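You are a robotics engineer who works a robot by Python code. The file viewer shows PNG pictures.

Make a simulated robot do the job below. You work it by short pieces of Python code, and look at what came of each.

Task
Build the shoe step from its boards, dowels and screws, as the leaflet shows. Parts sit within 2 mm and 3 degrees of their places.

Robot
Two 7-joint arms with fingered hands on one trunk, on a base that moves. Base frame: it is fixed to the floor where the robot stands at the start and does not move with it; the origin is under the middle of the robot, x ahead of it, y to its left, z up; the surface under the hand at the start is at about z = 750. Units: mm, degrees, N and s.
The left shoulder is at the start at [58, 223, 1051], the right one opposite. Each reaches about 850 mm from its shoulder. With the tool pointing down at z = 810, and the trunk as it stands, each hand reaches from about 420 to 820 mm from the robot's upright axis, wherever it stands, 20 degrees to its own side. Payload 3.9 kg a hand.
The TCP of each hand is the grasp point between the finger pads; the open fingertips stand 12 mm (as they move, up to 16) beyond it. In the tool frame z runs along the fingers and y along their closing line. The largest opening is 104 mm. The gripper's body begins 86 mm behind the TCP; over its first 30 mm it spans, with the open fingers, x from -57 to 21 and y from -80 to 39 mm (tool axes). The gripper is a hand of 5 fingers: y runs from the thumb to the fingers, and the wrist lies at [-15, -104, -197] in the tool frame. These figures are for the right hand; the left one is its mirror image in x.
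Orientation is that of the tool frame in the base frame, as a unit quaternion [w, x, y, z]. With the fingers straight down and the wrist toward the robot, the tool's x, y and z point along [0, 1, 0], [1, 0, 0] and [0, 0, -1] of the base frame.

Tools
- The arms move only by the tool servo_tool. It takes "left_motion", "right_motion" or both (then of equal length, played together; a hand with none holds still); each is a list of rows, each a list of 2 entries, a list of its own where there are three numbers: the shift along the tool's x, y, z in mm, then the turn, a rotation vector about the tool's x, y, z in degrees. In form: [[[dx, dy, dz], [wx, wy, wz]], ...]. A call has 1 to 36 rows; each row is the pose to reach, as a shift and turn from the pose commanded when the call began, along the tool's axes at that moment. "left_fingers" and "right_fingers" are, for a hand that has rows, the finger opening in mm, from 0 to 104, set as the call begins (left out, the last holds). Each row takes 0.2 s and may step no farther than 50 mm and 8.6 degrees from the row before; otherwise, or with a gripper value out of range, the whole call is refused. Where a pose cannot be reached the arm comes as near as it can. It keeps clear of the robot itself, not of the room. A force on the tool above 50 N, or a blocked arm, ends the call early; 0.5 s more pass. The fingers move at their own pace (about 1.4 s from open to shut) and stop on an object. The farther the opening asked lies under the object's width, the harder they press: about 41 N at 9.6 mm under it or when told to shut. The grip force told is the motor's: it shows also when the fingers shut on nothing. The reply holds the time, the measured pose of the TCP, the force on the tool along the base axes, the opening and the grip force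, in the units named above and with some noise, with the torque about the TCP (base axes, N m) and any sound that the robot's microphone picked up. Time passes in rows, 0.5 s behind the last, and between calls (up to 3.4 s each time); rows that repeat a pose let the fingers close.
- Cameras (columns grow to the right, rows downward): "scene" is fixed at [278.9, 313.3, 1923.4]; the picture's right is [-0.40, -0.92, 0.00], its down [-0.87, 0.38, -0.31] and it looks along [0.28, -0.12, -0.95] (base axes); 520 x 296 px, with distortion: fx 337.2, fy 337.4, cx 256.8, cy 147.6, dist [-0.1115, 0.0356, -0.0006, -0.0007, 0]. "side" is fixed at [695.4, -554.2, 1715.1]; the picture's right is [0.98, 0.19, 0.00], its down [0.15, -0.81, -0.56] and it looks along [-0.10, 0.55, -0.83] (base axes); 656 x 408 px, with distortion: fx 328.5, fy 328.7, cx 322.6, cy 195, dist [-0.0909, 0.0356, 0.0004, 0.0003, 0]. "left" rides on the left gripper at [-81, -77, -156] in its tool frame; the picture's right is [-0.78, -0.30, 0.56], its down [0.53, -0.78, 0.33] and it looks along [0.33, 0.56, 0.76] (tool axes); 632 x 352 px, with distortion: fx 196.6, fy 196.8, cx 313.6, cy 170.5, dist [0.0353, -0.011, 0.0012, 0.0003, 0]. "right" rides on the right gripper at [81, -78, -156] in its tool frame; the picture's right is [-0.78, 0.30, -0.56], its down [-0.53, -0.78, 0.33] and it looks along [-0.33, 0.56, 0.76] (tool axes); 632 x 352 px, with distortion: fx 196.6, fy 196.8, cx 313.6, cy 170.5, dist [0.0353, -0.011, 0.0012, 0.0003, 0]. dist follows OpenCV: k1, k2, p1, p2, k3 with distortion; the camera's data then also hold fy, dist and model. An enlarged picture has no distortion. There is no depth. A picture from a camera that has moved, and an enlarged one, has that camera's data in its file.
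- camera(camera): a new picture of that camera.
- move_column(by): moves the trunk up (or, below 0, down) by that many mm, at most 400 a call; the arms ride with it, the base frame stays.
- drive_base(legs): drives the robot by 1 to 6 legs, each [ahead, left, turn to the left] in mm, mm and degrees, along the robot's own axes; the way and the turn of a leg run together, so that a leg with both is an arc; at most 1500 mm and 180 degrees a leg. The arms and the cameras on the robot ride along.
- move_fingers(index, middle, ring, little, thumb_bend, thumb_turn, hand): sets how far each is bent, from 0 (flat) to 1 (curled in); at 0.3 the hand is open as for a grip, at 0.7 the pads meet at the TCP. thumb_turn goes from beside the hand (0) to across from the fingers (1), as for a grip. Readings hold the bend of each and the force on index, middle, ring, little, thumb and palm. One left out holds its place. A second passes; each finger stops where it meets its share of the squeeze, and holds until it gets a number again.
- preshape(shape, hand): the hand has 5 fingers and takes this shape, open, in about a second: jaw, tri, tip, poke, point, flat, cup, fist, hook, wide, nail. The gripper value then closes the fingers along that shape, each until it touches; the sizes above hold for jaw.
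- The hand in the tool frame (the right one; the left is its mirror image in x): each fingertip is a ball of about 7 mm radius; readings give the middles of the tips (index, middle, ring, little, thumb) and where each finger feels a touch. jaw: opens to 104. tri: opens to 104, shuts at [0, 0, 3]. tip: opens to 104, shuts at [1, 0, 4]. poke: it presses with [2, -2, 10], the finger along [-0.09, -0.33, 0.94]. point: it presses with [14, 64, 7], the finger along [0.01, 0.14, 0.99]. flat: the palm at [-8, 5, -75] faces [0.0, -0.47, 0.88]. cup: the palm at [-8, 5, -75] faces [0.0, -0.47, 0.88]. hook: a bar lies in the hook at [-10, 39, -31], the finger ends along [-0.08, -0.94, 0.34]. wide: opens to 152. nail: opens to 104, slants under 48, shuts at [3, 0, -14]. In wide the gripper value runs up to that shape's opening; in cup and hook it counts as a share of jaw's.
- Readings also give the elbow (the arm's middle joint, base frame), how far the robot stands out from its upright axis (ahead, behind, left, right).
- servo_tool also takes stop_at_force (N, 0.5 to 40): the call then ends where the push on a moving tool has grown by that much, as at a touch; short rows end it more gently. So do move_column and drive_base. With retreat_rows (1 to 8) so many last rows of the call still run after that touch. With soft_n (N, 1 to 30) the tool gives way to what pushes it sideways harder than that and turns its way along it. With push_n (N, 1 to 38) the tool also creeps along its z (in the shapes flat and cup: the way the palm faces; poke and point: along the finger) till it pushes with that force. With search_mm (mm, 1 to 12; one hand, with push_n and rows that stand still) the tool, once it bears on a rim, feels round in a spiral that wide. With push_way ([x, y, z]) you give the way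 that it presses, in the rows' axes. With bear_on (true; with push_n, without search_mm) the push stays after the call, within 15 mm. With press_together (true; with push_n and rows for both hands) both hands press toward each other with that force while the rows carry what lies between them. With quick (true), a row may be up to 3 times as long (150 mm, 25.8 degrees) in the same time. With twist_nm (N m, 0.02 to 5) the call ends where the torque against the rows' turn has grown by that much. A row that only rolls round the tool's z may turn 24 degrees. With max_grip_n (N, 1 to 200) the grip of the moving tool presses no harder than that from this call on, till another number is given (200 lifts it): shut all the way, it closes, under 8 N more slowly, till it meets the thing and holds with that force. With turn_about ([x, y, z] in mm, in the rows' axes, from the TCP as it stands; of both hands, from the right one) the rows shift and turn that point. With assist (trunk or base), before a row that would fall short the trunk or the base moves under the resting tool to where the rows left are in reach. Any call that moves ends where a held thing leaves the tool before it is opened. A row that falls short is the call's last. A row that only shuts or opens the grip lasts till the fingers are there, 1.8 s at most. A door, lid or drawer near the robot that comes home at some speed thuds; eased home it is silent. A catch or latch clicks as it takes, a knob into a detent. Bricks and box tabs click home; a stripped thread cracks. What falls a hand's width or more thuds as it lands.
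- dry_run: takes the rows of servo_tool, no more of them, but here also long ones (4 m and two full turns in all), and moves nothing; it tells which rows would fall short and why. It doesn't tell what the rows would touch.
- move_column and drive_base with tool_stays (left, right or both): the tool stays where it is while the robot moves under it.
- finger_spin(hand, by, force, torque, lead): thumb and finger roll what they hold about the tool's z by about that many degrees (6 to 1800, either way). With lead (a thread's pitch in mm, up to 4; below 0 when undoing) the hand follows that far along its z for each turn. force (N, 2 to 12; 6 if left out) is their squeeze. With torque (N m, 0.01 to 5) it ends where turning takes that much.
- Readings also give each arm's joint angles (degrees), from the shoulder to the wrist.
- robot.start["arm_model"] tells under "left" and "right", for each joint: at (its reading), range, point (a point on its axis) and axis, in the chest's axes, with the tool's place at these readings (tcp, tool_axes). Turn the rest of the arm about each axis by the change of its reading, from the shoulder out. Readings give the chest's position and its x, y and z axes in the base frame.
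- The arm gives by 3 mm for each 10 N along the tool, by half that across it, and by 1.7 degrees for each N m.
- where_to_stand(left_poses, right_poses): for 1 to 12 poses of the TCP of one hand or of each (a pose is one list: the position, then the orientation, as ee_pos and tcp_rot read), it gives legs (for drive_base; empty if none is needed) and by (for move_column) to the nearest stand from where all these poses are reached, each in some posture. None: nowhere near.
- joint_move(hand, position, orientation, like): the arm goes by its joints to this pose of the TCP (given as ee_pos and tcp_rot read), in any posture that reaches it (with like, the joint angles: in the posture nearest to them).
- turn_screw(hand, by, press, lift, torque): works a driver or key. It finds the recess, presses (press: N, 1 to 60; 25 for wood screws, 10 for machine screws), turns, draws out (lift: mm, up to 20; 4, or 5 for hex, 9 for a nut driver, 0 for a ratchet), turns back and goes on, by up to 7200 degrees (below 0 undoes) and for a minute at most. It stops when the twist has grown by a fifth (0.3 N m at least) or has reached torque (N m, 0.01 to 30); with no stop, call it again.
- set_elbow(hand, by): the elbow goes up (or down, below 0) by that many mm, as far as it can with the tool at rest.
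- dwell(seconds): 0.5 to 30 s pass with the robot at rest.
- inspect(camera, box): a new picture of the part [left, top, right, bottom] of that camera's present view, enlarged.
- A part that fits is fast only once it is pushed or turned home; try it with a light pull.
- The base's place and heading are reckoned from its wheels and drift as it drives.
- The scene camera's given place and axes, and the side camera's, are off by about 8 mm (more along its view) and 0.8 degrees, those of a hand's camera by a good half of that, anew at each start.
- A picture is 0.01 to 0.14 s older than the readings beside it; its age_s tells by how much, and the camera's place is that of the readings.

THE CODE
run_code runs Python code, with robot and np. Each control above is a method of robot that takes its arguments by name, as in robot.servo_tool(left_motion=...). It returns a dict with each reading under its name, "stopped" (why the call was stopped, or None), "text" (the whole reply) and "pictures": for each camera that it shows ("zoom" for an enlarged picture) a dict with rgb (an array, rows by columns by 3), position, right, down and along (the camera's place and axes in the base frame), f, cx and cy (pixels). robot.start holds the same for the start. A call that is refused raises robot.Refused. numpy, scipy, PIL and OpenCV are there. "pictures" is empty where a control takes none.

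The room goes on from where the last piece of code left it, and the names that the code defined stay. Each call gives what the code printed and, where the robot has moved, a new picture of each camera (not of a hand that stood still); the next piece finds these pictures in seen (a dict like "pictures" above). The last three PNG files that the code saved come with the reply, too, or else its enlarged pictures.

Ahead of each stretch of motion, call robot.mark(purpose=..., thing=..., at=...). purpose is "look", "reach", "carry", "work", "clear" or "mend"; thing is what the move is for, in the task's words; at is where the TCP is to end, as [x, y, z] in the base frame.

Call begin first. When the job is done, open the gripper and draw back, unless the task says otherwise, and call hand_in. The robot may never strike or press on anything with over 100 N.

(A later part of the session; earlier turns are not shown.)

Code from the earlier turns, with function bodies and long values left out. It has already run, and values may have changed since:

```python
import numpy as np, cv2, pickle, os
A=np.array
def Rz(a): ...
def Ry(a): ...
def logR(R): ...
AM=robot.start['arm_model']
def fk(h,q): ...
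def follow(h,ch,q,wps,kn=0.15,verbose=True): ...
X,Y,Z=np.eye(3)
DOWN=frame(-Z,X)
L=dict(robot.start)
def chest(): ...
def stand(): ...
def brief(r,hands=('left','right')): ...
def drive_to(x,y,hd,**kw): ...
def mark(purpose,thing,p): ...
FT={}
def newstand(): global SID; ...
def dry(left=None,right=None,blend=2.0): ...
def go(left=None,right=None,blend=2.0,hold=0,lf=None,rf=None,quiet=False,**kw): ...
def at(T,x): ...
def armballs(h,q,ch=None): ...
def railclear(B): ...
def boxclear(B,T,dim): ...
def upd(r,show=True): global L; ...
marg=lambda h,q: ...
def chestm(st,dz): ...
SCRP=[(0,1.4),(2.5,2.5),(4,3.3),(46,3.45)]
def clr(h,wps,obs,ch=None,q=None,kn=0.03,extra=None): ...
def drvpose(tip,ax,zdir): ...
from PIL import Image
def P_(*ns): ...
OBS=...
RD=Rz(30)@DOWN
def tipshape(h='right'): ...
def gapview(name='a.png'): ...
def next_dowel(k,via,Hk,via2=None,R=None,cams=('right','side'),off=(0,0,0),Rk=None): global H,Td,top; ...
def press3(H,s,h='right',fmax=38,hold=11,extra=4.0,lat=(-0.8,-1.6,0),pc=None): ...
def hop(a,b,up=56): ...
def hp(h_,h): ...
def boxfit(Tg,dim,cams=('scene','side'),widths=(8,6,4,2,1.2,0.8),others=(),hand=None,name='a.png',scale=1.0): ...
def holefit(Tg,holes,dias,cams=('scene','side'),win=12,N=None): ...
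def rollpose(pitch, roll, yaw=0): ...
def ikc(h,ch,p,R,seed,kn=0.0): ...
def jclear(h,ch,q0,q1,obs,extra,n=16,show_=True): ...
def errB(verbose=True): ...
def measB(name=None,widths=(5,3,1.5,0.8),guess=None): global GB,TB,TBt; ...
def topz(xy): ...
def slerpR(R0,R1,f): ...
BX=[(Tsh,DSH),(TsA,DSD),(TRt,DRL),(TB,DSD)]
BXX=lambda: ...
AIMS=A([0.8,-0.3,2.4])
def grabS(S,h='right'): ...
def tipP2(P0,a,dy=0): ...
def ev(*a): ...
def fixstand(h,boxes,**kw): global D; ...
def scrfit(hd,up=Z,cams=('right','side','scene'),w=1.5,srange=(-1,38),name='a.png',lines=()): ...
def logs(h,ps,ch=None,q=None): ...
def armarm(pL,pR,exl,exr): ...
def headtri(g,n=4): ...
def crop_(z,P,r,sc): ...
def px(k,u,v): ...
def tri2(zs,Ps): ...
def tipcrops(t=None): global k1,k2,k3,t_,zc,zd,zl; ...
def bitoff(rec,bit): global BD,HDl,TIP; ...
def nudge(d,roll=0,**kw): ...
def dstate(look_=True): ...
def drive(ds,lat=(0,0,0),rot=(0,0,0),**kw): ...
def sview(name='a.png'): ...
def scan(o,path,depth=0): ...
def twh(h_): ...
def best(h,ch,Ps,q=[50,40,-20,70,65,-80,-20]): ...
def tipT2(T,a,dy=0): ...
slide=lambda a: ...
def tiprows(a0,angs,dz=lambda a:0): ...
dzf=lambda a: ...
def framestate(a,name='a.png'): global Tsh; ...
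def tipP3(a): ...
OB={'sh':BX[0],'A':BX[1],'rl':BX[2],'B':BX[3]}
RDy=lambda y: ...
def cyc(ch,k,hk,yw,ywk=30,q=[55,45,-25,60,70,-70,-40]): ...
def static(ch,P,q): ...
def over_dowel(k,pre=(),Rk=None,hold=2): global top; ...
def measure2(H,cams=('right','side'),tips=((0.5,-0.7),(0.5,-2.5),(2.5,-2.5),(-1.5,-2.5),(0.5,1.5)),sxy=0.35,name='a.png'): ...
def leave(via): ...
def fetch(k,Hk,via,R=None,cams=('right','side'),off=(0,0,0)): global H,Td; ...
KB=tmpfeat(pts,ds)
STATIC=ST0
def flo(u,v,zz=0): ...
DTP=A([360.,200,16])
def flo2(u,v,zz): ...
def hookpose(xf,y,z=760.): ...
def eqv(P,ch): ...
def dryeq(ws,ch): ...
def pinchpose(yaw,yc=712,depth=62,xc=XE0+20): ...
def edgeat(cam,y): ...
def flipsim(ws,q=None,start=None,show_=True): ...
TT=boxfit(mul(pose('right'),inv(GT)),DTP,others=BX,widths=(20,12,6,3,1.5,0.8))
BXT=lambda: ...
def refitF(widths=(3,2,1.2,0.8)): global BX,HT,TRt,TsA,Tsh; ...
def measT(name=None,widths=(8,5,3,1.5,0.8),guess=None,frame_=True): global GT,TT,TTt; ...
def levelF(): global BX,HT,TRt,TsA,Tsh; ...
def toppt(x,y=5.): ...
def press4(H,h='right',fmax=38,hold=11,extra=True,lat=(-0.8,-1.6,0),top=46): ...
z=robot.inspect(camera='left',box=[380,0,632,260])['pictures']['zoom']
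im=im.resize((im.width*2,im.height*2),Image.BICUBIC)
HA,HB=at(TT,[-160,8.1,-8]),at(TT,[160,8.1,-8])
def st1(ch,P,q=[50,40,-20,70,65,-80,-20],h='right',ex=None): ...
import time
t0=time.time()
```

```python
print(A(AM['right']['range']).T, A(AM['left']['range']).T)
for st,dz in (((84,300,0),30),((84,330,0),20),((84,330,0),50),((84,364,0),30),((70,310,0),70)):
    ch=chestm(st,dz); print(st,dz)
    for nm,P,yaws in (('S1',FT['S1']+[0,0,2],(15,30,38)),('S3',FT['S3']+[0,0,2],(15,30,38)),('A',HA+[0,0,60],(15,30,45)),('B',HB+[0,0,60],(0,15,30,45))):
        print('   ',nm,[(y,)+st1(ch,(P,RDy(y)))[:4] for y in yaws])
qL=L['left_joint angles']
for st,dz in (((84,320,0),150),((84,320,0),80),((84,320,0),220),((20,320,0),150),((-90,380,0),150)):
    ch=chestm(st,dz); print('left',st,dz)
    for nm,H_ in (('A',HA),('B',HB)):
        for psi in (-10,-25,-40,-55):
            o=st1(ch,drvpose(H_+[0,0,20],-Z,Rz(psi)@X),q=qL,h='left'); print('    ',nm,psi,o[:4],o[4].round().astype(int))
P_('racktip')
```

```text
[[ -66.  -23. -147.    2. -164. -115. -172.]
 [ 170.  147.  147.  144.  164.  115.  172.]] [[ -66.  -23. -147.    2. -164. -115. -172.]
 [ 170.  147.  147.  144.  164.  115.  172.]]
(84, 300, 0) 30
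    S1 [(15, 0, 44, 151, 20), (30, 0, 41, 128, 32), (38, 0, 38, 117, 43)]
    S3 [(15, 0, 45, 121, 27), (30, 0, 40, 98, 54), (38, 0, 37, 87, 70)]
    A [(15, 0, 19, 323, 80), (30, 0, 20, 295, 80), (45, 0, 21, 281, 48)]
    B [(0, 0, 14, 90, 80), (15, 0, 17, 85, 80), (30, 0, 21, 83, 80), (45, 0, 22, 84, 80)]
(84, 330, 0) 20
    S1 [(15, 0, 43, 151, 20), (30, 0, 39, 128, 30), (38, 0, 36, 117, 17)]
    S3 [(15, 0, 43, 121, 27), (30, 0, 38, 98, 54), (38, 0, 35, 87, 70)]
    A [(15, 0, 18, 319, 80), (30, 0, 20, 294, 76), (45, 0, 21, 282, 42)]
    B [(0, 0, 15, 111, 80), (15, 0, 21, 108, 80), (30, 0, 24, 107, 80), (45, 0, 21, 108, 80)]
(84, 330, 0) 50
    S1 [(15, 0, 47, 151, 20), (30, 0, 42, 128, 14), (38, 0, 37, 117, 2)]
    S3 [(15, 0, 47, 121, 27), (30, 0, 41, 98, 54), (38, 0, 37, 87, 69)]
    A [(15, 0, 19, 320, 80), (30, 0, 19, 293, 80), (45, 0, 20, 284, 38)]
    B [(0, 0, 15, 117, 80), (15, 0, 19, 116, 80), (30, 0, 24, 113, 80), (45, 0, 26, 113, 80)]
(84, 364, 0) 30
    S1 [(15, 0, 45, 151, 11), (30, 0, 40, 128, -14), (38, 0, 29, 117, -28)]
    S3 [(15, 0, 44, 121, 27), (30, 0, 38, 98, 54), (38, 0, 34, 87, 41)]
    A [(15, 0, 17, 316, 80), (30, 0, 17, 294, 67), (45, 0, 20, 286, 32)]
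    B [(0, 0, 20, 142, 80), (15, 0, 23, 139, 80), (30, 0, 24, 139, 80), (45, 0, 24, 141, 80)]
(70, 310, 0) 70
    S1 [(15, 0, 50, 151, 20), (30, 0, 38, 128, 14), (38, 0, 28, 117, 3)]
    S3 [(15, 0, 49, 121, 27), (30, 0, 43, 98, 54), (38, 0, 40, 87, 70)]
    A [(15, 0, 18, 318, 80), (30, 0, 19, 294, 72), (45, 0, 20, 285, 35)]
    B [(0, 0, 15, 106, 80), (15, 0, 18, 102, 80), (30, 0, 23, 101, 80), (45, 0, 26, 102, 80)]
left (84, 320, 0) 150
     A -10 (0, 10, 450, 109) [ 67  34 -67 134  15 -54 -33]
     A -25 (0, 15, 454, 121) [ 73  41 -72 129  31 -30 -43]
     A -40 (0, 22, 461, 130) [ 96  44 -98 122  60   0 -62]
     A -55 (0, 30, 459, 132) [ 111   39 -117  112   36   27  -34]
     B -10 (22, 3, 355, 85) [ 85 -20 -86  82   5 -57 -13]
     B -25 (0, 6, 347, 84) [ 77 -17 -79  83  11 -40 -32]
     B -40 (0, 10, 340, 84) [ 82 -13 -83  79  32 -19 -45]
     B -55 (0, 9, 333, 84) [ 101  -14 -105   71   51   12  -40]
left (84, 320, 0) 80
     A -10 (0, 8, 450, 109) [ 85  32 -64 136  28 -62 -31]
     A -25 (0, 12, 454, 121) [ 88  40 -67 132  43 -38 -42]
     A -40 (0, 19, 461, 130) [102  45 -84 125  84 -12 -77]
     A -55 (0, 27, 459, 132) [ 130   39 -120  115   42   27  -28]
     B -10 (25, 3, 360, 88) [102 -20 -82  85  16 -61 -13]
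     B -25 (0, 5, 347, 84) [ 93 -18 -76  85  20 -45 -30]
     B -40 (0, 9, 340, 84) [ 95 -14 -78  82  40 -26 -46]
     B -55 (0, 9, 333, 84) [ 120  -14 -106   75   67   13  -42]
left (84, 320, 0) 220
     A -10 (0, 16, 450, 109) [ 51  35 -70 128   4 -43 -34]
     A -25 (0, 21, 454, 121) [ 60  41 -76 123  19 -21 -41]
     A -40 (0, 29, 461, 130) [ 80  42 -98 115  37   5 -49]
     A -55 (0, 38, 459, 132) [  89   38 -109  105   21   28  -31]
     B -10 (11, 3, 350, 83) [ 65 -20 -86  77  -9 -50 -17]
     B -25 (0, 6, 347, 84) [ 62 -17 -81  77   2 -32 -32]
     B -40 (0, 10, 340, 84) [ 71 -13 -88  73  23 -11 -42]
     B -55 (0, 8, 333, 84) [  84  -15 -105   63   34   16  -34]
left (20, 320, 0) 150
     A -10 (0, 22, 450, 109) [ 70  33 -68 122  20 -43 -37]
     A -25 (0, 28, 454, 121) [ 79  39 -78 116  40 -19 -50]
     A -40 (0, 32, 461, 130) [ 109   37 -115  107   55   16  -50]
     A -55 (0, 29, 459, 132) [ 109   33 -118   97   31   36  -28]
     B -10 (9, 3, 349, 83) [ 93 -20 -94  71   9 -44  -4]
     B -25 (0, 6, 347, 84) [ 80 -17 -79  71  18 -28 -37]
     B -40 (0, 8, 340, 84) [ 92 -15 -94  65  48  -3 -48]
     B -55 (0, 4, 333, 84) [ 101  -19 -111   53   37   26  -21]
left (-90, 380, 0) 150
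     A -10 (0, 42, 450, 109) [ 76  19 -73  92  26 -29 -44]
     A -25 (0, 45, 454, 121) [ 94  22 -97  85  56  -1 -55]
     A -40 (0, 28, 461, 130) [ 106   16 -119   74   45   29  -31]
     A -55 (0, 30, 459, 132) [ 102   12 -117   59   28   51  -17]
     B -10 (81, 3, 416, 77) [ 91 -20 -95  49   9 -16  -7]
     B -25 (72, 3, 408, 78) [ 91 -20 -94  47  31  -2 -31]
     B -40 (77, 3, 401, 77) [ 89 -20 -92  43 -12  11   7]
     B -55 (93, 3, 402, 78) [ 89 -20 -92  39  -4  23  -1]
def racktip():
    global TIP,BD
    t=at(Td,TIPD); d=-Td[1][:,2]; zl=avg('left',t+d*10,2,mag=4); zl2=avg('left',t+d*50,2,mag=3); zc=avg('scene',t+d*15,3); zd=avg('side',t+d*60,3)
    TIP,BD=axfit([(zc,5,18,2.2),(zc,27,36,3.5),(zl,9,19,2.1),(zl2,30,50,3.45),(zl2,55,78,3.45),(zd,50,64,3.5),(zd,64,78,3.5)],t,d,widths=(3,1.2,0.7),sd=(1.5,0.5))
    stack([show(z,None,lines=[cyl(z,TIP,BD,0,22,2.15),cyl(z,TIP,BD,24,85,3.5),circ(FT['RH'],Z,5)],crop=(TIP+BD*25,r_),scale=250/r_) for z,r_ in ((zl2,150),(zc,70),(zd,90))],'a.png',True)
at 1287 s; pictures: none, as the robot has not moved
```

```python
for st,dz in (((20,205,0),150),((20,205,0),100),((40,230,0),150),((0,200,0),150),((40,240,-10),150),((40,240,-10),100)):
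    ch=chestm(st,dz); print('left',st,dz)
    for nm,H_ in (('A',HA),('B',HB)):
        for psi in (-15,-30,-45):
            o=st1(ch,drvpose(H_+[0,0,20],-Z,Rz(psi)@X),q=qL,h='left'); print('    ',nm,psi,o[:2],o[4].round().astype(int))
    for yaw,pit in ((30,0),(30,25),(50,25),(50,45),(70,30),(70,50)):
        R=Rz(yaw)@Ry(-pit)@DOWN; o=st1(ch,(A([398,-5,998.]),R)); print('    R',yaw,pit,o[:4],o[4].round().astype(int),R[:,2].round(2))
```

```text
left (20, 205, 0) 150
     A -15 (0, 20) [ 76  58 -75 124  41 -18 -49]
     A -30 (0, 27) [ 113   56 -120  115   45   14  -43]
     A -45 (0, 27) [ 112   52 -120  105   22   35  -22]
     B -15 (0, 22) [ 73  -1 -74  97  11 -46 -34]
     B -30 (0, 27) [ 79   4 -78  93  29 -26 -45]
     B -45 (0, 29) [  97    6 -100   86   54    4  -50]
    R 30 0 (0, 11, 44, 28) [ 33  56 -25 133  61 -84  23] [ 0.  0. -1.]
    R 30 25 (0, 3, 51, 26) [ -5  49   3 141  50 -58  10] [ 0.37  0.21 -0.91]
    R 50 25 (0, 15, 48, 26) [  0  50   6 129  81 -59 -21] [ 0.27  0.32 -0.91]
    R 50 45 (0, 19, 127, 16) [-12  35  16 125  96 -53 -48] [ 0.45  0.54 -0.71]
    R 70 30 (0, 29, 64, 24) [  8  46   4 115 103 -72 -48] [ 0.17  0.47 -0.87]
    R 70 50 (0, 36, 111, 14) [  1  33  14 108 114 -74 -64] [ 0.26  0.72 -0.64]
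left (20, 205, 0) 100
     A -15 (0, 17) [ 87  59 -73 127  52 -23 -52]
     A -30 (0, 26) [  82   59  -67  118  114  -22 -116]
     A -45 (0, 23) [ 126   53 -124  108   24   34  -17]
     B -15 (0, 21) [ 84  -2 -72  99  17 -51 -34]
     B -30 (0, 27) [ 87   4 -75  96  35 -31 -45]
     B -45 (0, 29) [ 109    6 -100   89   69    3  -57]
    R 30 0 (0, 9, 29, 28) [ 47  59 -26 135  70 -88  28] [ 0.  0. -1.]
    R 30 25 (15, 3, 20, 25) [  5  59   7 141  63 -60  15] [ 0.37  0.21 -0.91]
    R 50 25 (0, 10, 36, 26) [  7  53  11 134  84 -64 -13] [ 0.27  0.32 -0.91]
    R 50 45 (0, 12, 112, 16) [ -7  38  22 132  95 -55 -37] [ 0.45  0.54 -0.71]
    R 70 30 (0, 24, 52, 24) [ 14  49   8 120 105 -74 -39] [ 0.17  0.47 -0.87]
    R 70 50 (0, 28, 111, 14) [  5  35  17 116 115 -73 -54] [ 0.26  0.72 -0.64]
left (40, 230, 0) 150
     A -15 (0, 16) [ 72  55 -70 128  34 -25 -43]
     A -30 (0, 24) [ 108   55 -113  120   58    8  -57]
     A -45 (0, 27) [ 112   51 -120  110   27   29  -27]
     B -15 (0, 18) [ 74  -5 -75  96   8 -49 -32]
     B -30 (0, 23) [ 77   0 -78  93  25 -30 -42]
     B -45 (0, 26) [ 93   3 -94  86  51  -2 -51]
    R 30 0 (0, 9, 54, 28) [ 24  62 -17 135  64 -81  21] [ 0.  0. -1.]
    R 30 25 (3, 3, 67, 25) [-15  51  15 141  58 -54   4] [ 0.37  0.21 -0.91]
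    R 50 25 (0, 14, 70, 26) [ -9  50  15 130  86 -61 -26] [ 0.27  0.32 -0.91]
    R 50 45 (0, 18, 151, 16) [-16  33  24 126 101 -57 -52] [ 0.45  0.54 -0.71]
    R 70 30 (0, 28, 80, 24) [  1  48  11 116 107 -73 -51] [ 0.17  0.47 -0.87]
    R 70 50 (0, 35, 111, 14) [ -3  34  19 109 117 -77 -65] [ 0.26  0.72 -0.64]
left (0, 200, 0) 150
     A -15 (0, 24) [ 79  57 -78 120  45 -15 -53]
     A -30 (0, 26) [ 113   54 -121  111   41   18  -39]
     A -45 (0, 27) [ 111   50 -120  100   22   38  -21]
     B -15 (0, 23) [ 74   0 -74  94  12 -43 -36]
     B -30 (0, 28) [ 80   5 -80  90  33 -22 -47]
     B -45 (0, 28) [ 101    5 -106   82   55   10  -47]
    R 30 0 (0, 15, 47, 28) [ 36  53 -28 129  60 -85  22] [ 0.  0. -1.]
    R 30 25 (0, 7, 52, 26) [  1  48  -1 137  49 -59  10] [ 0.37  0.21 -0.91]
    R 50 25 (0, 18, 48, 26) [  6  49   1 126  79 -60 -21] [ 0.27  0.32 -0.91]
    R 50 45 (0, 21, 120, 16) [ -7  35  13 123  95 -51 -47] [ 0.45  0.54 -0.71]
    R 70 30 (0, 32, 64, 24) [ 13  45   0 112 102 -72 -48] [ 0.17  0.47 -0.87]
    R 70 50 (0, 39, 111, 14) [  5  32  11 105 113 -74 -64] [ 0.26  0.72 -0.64]
left (40, 240, -10) 150
     A -15 (0, 8) [ 66  66 -64 136  26 -30 -35]
     A -30 (0, 16) [ 95  70 -97 128  65  -3 -69]
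     A -45 (0, 25) [ 116   65 -122  119   21   22  -22]
     B -15 (0, 25) [ 72   2 -73 101   5 -56 -31]
     B -30 (0, 31) [ 75   8 -74  99  20 -37 -40]
     B -45 (0, 36) [ 85  13 -85  94  44 -13 -51]
    R 30 0 (0, 17, 76, 28) [ 39  50 -30 127  64 -84  14] [ 0.  0. -1.]
    R 30 25 (0, 10, 95, 26) [  6  47  -4 134  59 -59   0] [ 0.37  0.21 -0.91]
    R 50 25 (0, 22, 93, 26) [ 12  46  -4 122  86 -65 -29] [ 0.27  0.32 -0.91]
    R 50 45 (0, 26, 151, 16) [ -1  34   8 118 100 -59 -52] [ 0.45  0.54 -0.71]
    R 70 30 (0, 37, 103, 24) [ 20  42  -7 107 105 -78 -53] [ 0.17  0.47 -0.87]
    R 70 50 (0, 35, 111, 14) [ 12  32   4 100 115 -80 -66] [ 0.26  0.72 -0.64]
left (40, 240, -10) 100
     A -15 (0, 6) [ 79  67 -62 138  39 -35 -38]
     A -30 (0, 13) [ 96  71 -83 131  83 -13 -80]
     A -45 (0, 20) [ 132   66 -127  122   17   22  -11]
     B -15 (0, 25) [ 82   2 -71 103  12 -61 -31]
     B -30 (0, 31) [ 84   8 -72 102  26 -42 -40]
     B -45 (0, 36) [ 93  13 -81  97  51 -19 -55]
    R 30 0 (0, 14, 57, 28) [ 52  53 -31 130  72 -88  19] [ 0.  0. -1.]
    R 30 25 (0, 5, 74, 26) [ 15  51  -1 139  64 -65   7] [ 0.37  0.21 -0.91]
    R 50 25 (0, 17, 76, 26) [ 20  49  -1 127  89 -69 -21] [ 0.27  0.32 -0.91]
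    R 50 45 (0, 19, 145, 16) [  4  38  12 125 100 -60 -41] [ 0.45  0.54 -0.71]
    R 70 30 (0, 31, 88, 24) [ 27  45  -4 113 107 -79 -44] [ 0.17  0.47 -0.87]
    R 70 50 (0, 36, 111, 14) [ 16  34   7 108 117 -79 -57] [ 0.26  0.72 -0.64]
at 1287 s; pictures: none, as the robot has not moved
```

```python
for st,dz in (((60,205,0),149),((75,205,0),149),((50,205,0),110),((60,215,-5),149),((30,225,0),30)):
    ch=chestm(st,dz); print(st,dz)
    for nm,P,yaws in (('S1',FT['S1']+[0,0,2],(22,30,38)),('S3',FT['S3']+[0,0,2],(22,30,38)),('A',HA+[0,0,60],(15,30,45)),('B',HB+[0,0,60],(15,30,45))):
        print('   ',nm,[(y,)+st1(ch,(P,RDy(y)))[:4] for y in yaws])
    for nm,H_ in (('A',HA),('B',HB)):
        print('    L',nm,[(psi,)+st1(ch,drvpose(H_+[0,0,20],-Z,Rz(psi)@X),q=qL,h='left')[:2] for psi in (-15,-30,-45)])
    print('    R',[(yaw,pit)+st1(ch,(A([398,-5,998.]),Rz(yaw)@Ry(-pit)@DOWN))[:4] for yaw,pit in ((50,20),(70,20),(70,30),(85,30))])
```

```text
(60, 205, 0) 149
    S1 [(22, 0, 36, 140, 23), (30, 0, 28, 128, 32), (38, 0, 10, 117, 44)]
    S3 [(22, 0, 57, 110, 40), (30, 0, 54, 98, 54), (38, 0, 48, 87, 70)]
    A [(15, 0, 11, 315, 80), (30, 0, 18, 296, 59), (45, 0, 24, 281, 51)]
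    B [(15, 0, 14, 62, 80), (30, 0, 18, 56, 80), (45, 0, 23, 56, 80)]
    L A [(-15, 0, 11), (-30, 0, 20), (-45, 0, 27)]
    L B [(-15, 0, 22), (-30, 0, 27), (-45, 0, 31)]
    R [(50, 20, 0, 7, 34, 27), (70, 20, 0, 19, 36, 27), (70, 30, 0, 21, 57, 24), (85, 30, 0, 31, 56, 24)]
(75, 205, 0) 149
    S1 [(22, 0, 45, 140, 23), (30, 0, 38, 128, 32), (38, 0, 29, 117, 44)]
    S3 [(22, 0, 56, 109, 40), (30, 0, 54, 98, 54), (38, 0, 51, 87, 70)]
    A [(15, 0, 14, 316, 80), (30, 0, 16, 295, 61), (45, 0, 23, 280, 52)]
    B [(15, 0, 11, 59, 80), (30, 0, 14, 53, 80), (45, 0, 19, 52, 80)]
    L A [(-15, 0, 8), (-30, 0, 17), (-45, 0, 26)]
    L B [(-15, 0, 21), (-30, 0, 27), (-45, 0, 31)]
    R [(50, 20, 0, 5, 34, 27), (70, 20, 0, 16, 34, 27), (70, 30, 0, 19, 58, 24), (85, 30, 0, 28, 53, 24)]
(50, 205, 0) 110
    S1 [(22, 0, 45, 140, 23), (30, 0, 39, 128, 32), (38, 0, 30, 117, 44)]
    S3 [(22, 0, 52, 106, 40), (30, 0, 50, 98, 54), (38, 0, 47, 87, 70)]
    A [(15, 0, 15, 316, 80), (30, 0, 17, 296, 59), (45, 0, 23, 281, 47)]
    B [(15, 0, 15, 54, 80), (30, 0, 19, 47, 80), (45, 0, 23, 46, 80)]
    L A [(-15, 0, 11), (-30, 0, 20), (-45, 0, 23)]
    L B [(-15, 0, 21), (-30, 0, 27), (-45, 0, 31)]
    R [(50, 20, 0, 6, 25, 27), (70, 20, 0, 18, 29, 27), (70, 30, 0, 19, 48, 24), (85, 30, 0, 29, 50, 24)]
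(60, 215, -5) 149
    S1 [(22, 0, 16, 140, 23), (30, 6, 7, 132, 26), (38, 22, 18, 131, 26)]
    S3 [(22, 0, 50, 110, 40), (30, 0, 44, 98, 54), (38, 0, 36, 87, 70)]
    A [(15, 0, 12, 316, 70), (30, 0, 20, 297, 61), (45, 0, 26, 283, 54)]
    B [(15, 0, 18, 71, 80), (30, 0, 22, 67, 80), (45, 0, 27, 68, 80)]
    L A [(-15, 0, 8), (-30, 0, 16), (-45, 0, 25)]
    L B [(-15, 0, 24), (-30, 0, 30), (-45, 0, 35)]
    R [(50, 20, 0, 12, 49, 27), (70, 20, 0, 24, 54, 27), (70, 30, 0, 26, 72, 24), (85, 30, 0, 31, 71, 24)]
(30, 225, 0) 30
    S1 [(22, 0, 45, 140, 23), (30, 0, 44, 128, 32), (38, 0, 41, 117, 44)]
    S3 [(22, 0, 43, 110, 40), (30, 0, 41, 98, 54), (38, 0, 38, 87, 70)]
    A [(15, 0, 18, 316, 80), (30, 0, 19, 294, 69), (45, 0, 21, 284, 36)]
    B [(15, 0, 16, 54, 80), (30, 0, 18, 49, 80), (45, 0, 19, 50, 80)]
    L A [(-15, 0, 15), (-30, 0, 23), (-45, 0, 32)]
    L B [(-15, 0, 17), (-30, 0, 22), (-45, 0, 26)]
    R [(50, 20, 0, 8, 43, 27), (70, 20, 0, 20, 51, 27), (70, 30, 0, 20, 66, 24), (85, 30, 0, 28, 72, 24)]
at 1287 s; pictures: none, as the robot has not moved
```

```python
P_('observe','findcirc','fdesc','holefit','BXX','grid','blockfit','tipshape','headtri','hexangle','tipcrops','bitoff','nudge','dstate','drive','sview','crop_','px','tri2','hexfrom','bodyfit','fitdowel','showdowel')
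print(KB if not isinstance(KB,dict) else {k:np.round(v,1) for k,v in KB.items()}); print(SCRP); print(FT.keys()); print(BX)
```

```text
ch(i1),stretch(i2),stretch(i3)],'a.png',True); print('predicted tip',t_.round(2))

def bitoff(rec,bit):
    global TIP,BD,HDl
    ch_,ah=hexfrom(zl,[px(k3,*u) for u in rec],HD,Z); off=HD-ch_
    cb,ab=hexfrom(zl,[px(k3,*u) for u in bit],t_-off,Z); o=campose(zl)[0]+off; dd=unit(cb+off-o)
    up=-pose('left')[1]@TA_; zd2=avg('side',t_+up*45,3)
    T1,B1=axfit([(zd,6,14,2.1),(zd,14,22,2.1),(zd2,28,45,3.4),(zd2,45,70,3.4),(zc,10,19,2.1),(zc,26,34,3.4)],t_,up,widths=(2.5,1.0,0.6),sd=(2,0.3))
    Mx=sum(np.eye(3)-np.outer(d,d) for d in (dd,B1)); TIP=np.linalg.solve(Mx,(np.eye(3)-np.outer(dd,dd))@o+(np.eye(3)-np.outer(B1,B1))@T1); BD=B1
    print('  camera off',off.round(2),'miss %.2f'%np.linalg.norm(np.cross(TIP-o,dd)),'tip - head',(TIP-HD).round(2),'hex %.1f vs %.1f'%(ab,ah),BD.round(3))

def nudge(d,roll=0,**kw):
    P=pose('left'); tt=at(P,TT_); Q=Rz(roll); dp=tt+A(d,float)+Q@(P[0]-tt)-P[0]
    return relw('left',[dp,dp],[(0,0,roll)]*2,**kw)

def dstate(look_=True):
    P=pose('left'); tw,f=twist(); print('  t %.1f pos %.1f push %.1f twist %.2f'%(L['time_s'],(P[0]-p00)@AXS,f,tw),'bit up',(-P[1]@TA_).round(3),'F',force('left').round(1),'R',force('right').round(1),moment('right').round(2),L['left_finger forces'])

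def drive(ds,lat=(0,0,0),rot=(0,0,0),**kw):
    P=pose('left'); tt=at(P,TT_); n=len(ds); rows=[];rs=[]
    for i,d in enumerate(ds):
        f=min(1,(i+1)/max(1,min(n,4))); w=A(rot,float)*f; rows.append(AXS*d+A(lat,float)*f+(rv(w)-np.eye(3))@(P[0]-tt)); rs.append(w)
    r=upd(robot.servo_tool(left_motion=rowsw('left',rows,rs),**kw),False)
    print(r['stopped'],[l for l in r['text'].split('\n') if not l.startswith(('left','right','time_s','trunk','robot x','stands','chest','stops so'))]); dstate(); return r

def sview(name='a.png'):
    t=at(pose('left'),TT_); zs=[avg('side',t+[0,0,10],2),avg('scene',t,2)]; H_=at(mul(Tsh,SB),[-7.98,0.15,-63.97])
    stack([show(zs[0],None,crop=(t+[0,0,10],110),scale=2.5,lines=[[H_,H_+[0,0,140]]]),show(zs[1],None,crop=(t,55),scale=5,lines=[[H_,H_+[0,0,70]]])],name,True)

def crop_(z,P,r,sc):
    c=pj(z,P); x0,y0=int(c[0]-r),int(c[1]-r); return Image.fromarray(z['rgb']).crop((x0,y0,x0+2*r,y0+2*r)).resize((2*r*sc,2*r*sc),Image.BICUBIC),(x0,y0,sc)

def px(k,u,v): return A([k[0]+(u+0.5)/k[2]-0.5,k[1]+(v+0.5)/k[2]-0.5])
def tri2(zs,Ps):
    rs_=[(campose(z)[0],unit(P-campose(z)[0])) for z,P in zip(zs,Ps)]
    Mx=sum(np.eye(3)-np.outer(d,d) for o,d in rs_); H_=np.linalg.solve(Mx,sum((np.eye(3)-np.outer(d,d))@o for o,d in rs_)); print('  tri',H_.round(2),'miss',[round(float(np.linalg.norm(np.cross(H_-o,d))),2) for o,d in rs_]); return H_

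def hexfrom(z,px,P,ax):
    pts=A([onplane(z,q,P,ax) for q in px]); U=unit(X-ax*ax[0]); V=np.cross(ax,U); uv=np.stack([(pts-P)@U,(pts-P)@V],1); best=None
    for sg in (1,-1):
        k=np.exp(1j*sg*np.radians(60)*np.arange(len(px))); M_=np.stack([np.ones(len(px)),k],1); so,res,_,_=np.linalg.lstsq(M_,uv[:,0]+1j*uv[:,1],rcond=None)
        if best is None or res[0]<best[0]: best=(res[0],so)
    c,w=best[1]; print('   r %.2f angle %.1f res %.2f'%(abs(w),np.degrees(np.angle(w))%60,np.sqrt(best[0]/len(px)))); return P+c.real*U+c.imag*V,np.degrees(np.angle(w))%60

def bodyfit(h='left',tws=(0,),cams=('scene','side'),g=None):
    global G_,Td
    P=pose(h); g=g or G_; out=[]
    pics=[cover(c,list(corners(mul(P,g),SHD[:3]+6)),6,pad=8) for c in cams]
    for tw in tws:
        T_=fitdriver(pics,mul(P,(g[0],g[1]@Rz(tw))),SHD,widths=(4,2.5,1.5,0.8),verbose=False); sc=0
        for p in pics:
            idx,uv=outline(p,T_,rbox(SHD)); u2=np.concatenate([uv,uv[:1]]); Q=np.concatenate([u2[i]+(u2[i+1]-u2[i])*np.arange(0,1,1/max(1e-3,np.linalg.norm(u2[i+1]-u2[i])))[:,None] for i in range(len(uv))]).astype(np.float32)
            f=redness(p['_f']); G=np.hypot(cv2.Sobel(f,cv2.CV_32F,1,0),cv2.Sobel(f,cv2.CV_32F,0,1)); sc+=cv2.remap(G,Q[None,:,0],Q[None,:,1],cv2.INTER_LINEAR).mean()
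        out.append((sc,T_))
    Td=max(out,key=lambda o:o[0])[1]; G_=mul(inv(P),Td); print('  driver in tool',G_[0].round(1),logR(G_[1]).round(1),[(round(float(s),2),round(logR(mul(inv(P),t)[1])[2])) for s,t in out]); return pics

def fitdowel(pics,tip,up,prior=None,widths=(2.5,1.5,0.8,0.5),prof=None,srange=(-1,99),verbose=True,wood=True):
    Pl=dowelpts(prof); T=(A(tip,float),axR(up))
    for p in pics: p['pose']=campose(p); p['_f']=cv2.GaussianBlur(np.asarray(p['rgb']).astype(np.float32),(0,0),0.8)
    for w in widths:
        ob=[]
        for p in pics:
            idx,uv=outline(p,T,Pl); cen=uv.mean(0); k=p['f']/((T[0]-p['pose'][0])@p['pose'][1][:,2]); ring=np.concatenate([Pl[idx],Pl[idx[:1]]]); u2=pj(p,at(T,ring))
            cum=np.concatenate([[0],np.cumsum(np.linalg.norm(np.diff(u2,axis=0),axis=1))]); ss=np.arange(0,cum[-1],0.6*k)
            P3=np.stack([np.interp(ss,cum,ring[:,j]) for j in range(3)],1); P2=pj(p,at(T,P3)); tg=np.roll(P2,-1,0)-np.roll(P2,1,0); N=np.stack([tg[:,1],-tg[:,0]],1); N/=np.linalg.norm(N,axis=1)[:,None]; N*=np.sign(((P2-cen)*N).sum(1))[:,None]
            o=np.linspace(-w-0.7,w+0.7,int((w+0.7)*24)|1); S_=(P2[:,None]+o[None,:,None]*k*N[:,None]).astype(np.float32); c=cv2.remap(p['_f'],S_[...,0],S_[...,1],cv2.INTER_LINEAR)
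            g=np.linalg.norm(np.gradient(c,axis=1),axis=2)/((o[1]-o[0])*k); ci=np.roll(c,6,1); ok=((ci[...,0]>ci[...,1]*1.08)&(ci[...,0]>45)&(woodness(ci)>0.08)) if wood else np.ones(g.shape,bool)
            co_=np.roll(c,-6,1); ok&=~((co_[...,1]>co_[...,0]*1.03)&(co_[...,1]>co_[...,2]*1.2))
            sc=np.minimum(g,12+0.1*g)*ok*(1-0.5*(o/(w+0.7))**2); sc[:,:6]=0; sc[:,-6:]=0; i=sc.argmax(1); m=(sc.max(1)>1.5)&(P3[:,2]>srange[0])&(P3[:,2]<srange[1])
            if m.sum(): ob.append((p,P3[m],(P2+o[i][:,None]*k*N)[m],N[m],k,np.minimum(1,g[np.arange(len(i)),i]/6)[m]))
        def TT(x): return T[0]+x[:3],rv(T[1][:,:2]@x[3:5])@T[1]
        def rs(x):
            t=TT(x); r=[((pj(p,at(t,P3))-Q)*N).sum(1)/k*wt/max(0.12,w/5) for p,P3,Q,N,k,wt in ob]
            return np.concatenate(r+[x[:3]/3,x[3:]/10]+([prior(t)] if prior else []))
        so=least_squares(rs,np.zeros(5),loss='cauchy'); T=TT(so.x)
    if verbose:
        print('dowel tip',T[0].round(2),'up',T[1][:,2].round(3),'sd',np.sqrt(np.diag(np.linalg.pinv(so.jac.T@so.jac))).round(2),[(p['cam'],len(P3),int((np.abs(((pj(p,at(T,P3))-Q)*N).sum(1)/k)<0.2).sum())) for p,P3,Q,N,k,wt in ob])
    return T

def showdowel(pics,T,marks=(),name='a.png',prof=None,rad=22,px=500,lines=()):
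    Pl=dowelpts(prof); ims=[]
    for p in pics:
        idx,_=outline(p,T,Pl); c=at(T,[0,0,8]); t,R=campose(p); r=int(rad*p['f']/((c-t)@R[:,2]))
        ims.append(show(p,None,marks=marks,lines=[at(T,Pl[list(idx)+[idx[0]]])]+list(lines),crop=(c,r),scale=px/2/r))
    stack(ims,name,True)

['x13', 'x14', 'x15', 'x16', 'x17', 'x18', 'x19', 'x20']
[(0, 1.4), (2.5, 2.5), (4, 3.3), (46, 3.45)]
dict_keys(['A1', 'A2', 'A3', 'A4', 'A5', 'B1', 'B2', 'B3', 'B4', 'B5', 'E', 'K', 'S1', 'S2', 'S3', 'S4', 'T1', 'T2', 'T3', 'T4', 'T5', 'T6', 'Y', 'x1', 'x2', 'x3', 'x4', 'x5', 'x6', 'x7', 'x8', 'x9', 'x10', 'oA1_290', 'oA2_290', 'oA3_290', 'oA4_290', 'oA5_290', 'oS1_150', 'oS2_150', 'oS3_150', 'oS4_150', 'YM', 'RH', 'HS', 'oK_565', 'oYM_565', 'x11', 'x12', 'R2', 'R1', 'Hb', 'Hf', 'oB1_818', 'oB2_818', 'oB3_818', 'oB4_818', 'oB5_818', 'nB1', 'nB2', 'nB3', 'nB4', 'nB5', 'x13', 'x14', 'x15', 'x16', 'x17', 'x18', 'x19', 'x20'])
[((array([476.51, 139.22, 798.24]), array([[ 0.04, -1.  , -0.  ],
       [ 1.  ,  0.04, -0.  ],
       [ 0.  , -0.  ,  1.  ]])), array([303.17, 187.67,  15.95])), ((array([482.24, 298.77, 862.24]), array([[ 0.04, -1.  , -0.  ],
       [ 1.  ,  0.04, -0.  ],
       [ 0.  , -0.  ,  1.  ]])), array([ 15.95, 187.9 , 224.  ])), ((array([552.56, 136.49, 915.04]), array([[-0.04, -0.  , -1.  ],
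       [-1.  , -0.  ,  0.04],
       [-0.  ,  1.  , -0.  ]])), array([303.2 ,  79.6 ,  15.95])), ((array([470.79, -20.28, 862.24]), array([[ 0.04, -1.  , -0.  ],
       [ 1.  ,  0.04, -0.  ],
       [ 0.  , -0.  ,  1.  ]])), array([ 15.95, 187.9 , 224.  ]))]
at 1287 s; pictures: none, as the robot has not moved
```

```python
P_('observe','findcirc','fdesc','holefit','grid','tipshape','headtri','hexangle','tipcrops','twist','avg')
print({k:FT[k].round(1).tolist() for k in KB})
```

```text
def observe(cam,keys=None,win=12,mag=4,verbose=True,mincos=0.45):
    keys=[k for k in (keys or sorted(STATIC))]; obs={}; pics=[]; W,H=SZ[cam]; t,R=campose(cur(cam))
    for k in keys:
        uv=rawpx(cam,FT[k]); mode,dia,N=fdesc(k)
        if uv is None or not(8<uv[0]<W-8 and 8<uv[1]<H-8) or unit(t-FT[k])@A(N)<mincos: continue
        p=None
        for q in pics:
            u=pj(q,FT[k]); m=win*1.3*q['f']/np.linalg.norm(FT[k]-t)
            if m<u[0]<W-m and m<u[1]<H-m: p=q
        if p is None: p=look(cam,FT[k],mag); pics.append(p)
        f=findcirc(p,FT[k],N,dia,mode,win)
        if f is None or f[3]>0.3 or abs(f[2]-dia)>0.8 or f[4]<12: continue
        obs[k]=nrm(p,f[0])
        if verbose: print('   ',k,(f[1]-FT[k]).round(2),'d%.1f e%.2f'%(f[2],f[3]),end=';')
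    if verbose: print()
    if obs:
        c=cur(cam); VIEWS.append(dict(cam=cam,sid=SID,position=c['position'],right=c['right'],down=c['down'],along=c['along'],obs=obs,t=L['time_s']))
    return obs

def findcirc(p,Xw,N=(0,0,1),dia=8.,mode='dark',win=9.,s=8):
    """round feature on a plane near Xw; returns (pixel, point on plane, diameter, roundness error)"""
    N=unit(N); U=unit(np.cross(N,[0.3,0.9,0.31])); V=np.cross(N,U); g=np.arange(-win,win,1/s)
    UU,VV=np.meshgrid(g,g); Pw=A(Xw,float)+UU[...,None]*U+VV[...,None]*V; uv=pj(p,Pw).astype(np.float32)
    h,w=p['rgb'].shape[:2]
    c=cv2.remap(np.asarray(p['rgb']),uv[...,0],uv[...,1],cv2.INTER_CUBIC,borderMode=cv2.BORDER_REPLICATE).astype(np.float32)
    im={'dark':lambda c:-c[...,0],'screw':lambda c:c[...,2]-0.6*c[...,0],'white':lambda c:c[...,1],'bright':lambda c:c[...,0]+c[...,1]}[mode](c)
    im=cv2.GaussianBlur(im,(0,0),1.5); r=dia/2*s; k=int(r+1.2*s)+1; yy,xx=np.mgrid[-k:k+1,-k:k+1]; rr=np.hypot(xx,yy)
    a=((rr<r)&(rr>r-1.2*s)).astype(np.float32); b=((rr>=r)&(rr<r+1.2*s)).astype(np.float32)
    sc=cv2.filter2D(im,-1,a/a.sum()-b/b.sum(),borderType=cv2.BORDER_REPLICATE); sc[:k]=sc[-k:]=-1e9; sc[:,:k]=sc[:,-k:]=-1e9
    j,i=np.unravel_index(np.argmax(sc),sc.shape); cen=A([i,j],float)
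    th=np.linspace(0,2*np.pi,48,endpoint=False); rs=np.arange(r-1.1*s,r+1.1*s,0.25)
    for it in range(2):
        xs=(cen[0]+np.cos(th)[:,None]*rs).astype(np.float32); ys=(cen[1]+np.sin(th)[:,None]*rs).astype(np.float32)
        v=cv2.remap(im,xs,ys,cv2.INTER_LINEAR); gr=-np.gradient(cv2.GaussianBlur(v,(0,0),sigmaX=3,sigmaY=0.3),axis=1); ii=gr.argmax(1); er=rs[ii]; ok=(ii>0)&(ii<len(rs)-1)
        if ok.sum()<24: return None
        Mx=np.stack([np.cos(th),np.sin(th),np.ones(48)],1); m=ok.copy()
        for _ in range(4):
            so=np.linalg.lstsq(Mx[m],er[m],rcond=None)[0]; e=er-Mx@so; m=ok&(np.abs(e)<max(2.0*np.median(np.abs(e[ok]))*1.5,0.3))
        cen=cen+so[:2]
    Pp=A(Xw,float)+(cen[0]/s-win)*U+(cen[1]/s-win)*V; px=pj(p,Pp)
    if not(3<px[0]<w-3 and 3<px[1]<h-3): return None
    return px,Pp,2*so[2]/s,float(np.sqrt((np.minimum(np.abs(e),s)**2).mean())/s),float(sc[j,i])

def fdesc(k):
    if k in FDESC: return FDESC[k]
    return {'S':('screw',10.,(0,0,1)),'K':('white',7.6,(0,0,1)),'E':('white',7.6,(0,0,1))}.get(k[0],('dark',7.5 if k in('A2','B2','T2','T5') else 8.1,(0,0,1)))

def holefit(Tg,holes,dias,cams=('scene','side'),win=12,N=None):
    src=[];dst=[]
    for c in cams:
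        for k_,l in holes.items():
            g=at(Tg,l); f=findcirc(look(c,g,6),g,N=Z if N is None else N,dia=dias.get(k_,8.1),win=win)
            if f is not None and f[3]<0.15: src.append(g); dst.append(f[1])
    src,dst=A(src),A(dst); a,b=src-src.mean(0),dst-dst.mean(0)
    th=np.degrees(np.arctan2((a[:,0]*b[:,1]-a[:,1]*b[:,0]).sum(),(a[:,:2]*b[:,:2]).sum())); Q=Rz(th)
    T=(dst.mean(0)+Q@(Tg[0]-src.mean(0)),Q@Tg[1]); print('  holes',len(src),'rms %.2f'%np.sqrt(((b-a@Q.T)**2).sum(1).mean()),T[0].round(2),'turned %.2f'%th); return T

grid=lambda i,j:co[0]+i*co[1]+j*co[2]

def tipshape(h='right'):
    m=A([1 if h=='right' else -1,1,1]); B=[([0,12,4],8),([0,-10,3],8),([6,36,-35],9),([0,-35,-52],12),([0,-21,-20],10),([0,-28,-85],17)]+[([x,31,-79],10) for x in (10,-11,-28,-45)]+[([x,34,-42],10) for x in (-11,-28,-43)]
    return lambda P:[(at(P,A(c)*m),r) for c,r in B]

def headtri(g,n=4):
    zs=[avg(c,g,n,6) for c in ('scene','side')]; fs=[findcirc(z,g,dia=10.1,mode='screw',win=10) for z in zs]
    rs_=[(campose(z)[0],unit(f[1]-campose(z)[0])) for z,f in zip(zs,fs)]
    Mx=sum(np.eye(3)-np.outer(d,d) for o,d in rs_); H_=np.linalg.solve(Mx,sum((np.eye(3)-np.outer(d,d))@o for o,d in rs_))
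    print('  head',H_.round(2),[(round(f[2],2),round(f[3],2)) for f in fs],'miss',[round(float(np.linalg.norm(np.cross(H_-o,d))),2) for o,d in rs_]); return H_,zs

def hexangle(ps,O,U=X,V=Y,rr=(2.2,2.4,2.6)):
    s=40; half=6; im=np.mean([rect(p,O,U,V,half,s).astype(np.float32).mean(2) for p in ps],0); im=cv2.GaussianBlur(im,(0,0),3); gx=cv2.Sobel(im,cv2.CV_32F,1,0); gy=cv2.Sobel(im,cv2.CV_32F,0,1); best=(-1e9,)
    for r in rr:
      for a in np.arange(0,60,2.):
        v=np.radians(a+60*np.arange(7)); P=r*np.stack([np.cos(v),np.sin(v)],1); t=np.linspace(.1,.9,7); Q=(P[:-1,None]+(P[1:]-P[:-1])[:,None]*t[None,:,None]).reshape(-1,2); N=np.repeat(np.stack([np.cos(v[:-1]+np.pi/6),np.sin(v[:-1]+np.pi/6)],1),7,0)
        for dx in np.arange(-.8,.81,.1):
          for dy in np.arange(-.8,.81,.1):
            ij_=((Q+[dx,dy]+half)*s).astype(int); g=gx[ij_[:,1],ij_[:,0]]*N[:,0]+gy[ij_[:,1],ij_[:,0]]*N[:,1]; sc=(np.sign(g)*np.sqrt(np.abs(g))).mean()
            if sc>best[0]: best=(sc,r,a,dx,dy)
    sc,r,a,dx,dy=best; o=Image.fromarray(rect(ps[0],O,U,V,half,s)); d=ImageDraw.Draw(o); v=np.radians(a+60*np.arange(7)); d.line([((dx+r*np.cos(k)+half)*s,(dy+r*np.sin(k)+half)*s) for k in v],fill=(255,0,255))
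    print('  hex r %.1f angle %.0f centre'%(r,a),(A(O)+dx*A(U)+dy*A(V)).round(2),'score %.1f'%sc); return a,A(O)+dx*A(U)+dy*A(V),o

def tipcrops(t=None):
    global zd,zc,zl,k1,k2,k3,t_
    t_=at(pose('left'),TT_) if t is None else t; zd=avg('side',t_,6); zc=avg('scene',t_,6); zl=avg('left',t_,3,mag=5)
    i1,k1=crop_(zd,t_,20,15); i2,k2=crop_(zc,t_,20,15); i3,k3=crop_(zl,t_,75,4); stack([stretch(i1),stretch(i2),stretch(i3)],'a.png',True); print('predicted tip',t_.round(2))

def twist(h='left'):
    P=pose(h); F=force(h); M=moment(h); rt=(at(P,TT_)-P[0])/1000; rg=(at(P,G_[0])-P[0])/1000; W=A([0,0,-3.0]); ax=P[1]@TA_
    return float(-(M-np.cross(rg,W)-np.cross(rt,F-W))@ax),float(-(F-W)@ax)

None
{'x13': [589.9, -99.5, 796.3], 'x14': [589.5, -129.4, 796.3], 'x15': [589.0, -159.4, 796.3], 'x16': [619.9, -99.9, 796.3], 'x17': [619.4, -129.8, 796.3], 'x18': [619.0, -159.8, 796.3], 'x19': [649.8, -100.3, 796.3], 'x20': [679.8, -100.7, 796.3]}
at 1287 s; pictures: none, as the robot has not moved
```

```python
mark('reach','screw',FT['S1'])
r=drive_to(40,220,0)
newstand(); fixstand('right',BXT()); print(stand()); brief({})
```

```text
t=1289.5 stopped=None | stops so far: 1, the hardest at 52 N
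  L [ 632.4  596.8 1171.9] z [ 0.95  0.31 -0.03] y [ 0.31 -0.94 -0.12] F [ 0.2 -1.1 -2.3] M [ 0.07 -0.15 -0.01] gap 0.3 grip 78.3 q [ 69  78 -68 107  31 -12 -40]
  R [ 606.8   85.2 1023.7] z [ 0.27  0.19 -0.95] y [0.78 0.54 0.32] F [-0.2 -1.1  0. ] M [0.06 0.02 0.  ] gap 0.0 grip 0.1 q [ 43  30 -27 101  49 -67   0]
stand [ 37.97 219.89  -0.42]
asm [ 466.42   87.75 1138.38] sd [1.33 2.33 1.59 0.16 0.08 0.11] [('right', 58, 58), ('right', 0, 0), ('right', 0, 0), ('right', 10, 10), ('right', 33, 33), ('right', 0, 0), ('right', 0, 0), ('right', 33, 33), ('right', 0, 0)]
  dv [ 0.51 -1.68 -0.61  0.04 -0.19 -0.14]
  offset [-0.12  1.34  1.33]
asm [ 465.9    89.95 1138.82] sd [0.73 0.73 0.76 0.11 0.07 0.08] [('right', 58, 58), ('right', 0, 0), ('right', 0, 0), ('right', 10, 10), ('right', 33, 33), ('right', 0, 0), ('right', 0, 0), ('right', 33, 32), ('right', 0, 0)]
  dv [ 0.96 -0.83 -0.19  0.06 -0.19 -0.14]
  left over [0.31 0.55 0.93]
[ 37.85 221.24  -0.42]
t=1289.5 stopped=None | 
  L [ 632.3  598.1 1171.9] z [ 0.95  0.31 -0.03] y [ 0.31 -0.94 -0.12] F [ 0.2 -1.1 -2.3] M [ 0.07 -0.15 -0.01] gap 0.3 grip 78.3 q [ 69  78 -68 107  31 -12 -40]
  R [ 607.    87.1 1024.6] z [ 0.26  0.19 -0.95] y [0.77 0.55 0.32] F [-0.2 -1.1  0. ] M [0.06 0.02 0.  ] gap 0.0 grip 0.1 q [ 43  30 -27 101  49 -67   0]
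at 1290 s; pictures: scene, right, left, side, 5841_zoom.png, 5842_zoom.png, 5843_zoom.png
```

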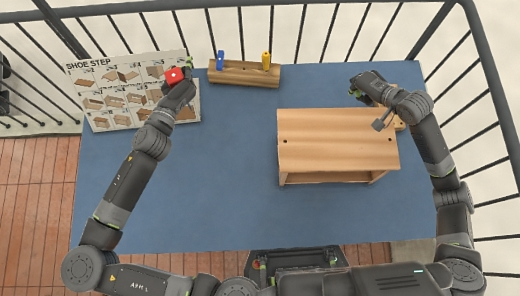

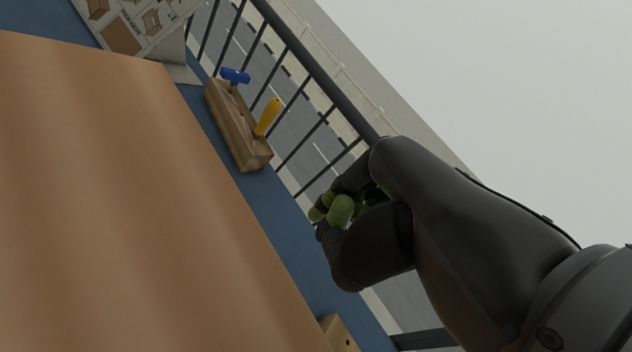

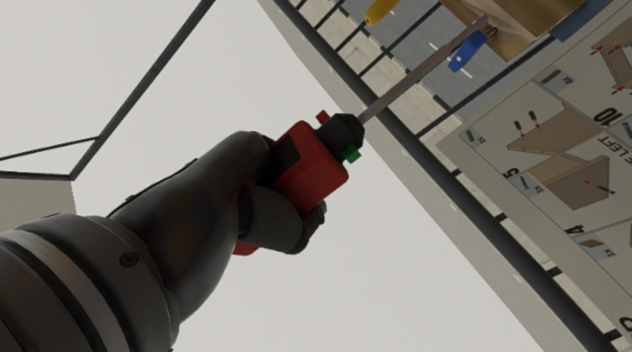

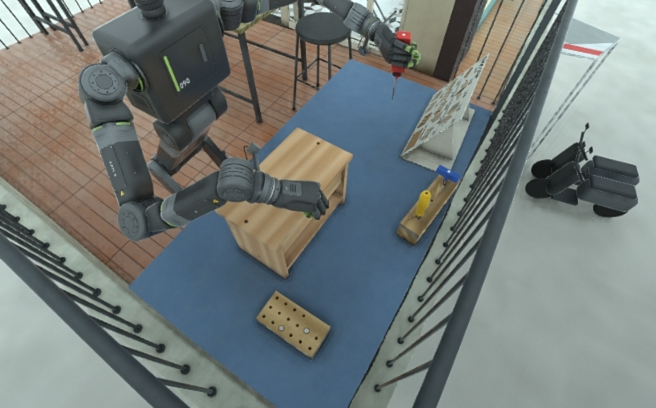

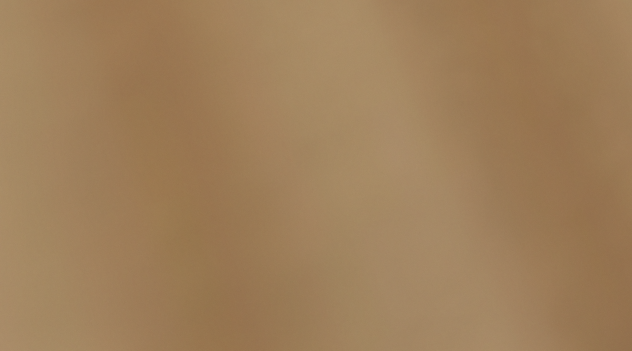

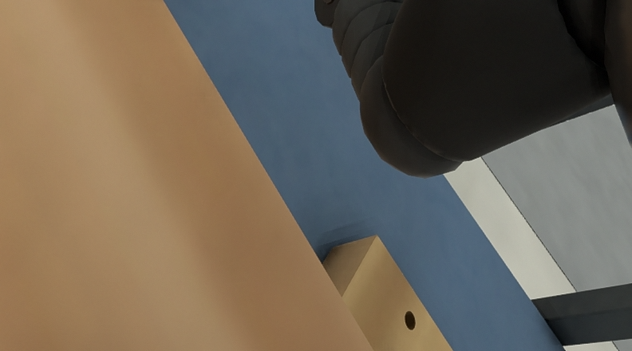

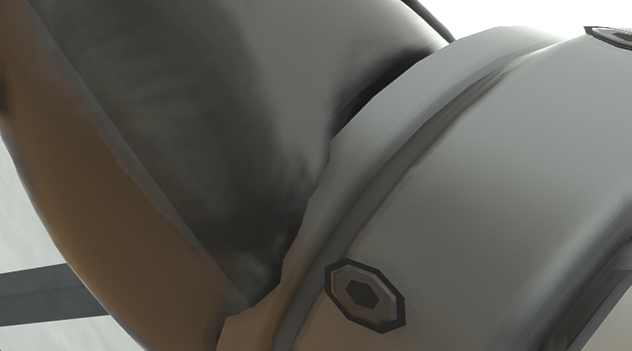

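```python
S=FT['S1']; RS=RDy(33)
wp=[(A([690,-60,1025.]),RDy(33)),(A([S[0],S[1]-4,990.]),RS)]
q_=clr('right',wp,OB); 
ch2=chestm(stand(),70)
clr('right',[(A([S[0],S[1]-4,990-79.]),RS),(S+[0,0,18],RS),(S+[0,0,2],RS)],OB,ch=ch2,q=q_)
dry(right=wp)
```

```text
err 0.0 marg 32 {'sh': 204, 'A': 188, 'rl': 66, 'B': 81, 'top': 28} rail 153 end [ 73  29 -34  34  66 -72 -43]
  err 0.0 marg 39 {'sh': 152, 'A': 360, 'rl': 68, 'B': 49, 'top': 35} rail 123 end [ 66  31 -35  41  69 -65 -42]
rows 9 every row is in reach
right fingertips at the last pose, as now bent (base frame): [[611.0, -388.0, 987.0], [608.0, -399.0, 1037.0], [609.0, -416.0, 1045.0], [609.0, -428.0, 1052.0], [606.0, -385.0, 1031.0]]
at 1290 s; pictures: scene, side
```

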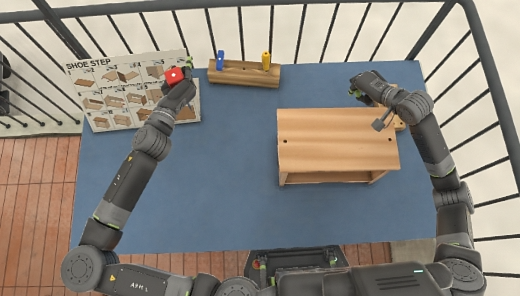

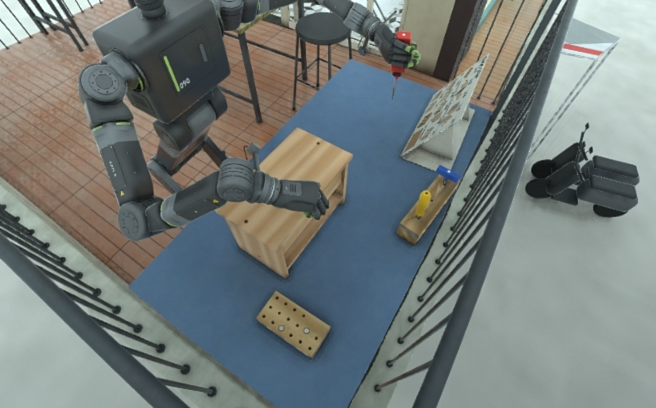

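```python
mark('reach','screw',S+[0,0,2])
r=go(right=wp,quiet=True); print(r['stopped'])
r=upd(robot.preshape(shape='tip',hand='right'),False)
r=upd(robot.move_column(by=-79))
wp=[(S+[0,0,60],RS),(S+[0,0,18],RS,16)]
clr('right',wp,OB,extra=tipshape())
```

```text
None
t=1294.4 stopped=None | stops so far: 1, the hardest at 52 N
  L [ 632.2  599.  1094.2] z [ 0.95  0.31 -0.03] y [ 0.3  -0.94 -0.12] F [-0.1 -0.1 -2.9] M [ 0.04 -0.19 -0.02] gap 0.3 grip 79.1 q [ 62  79 -57 110  37 -14 -46]
  R [ 707.7 -133.9  910. ] z [-0.  0. -1.] y [0.84 0.54 0.  ] F [-1.1  0.2  0.5] M [ 0.   -0.01  0.01] gap 94.7 grip 0.2 q [ 68  27 -15  45  51 -80 -41]
  err 0.0 marg 35 {'sh': 164, 'A': 360, 'rl': 71, 'B': 49, 'top': 35} rail 124 end [ 64  25 -18  37  54 -69 -47]
at 1295 s; pictures: scene, right, left, side
```

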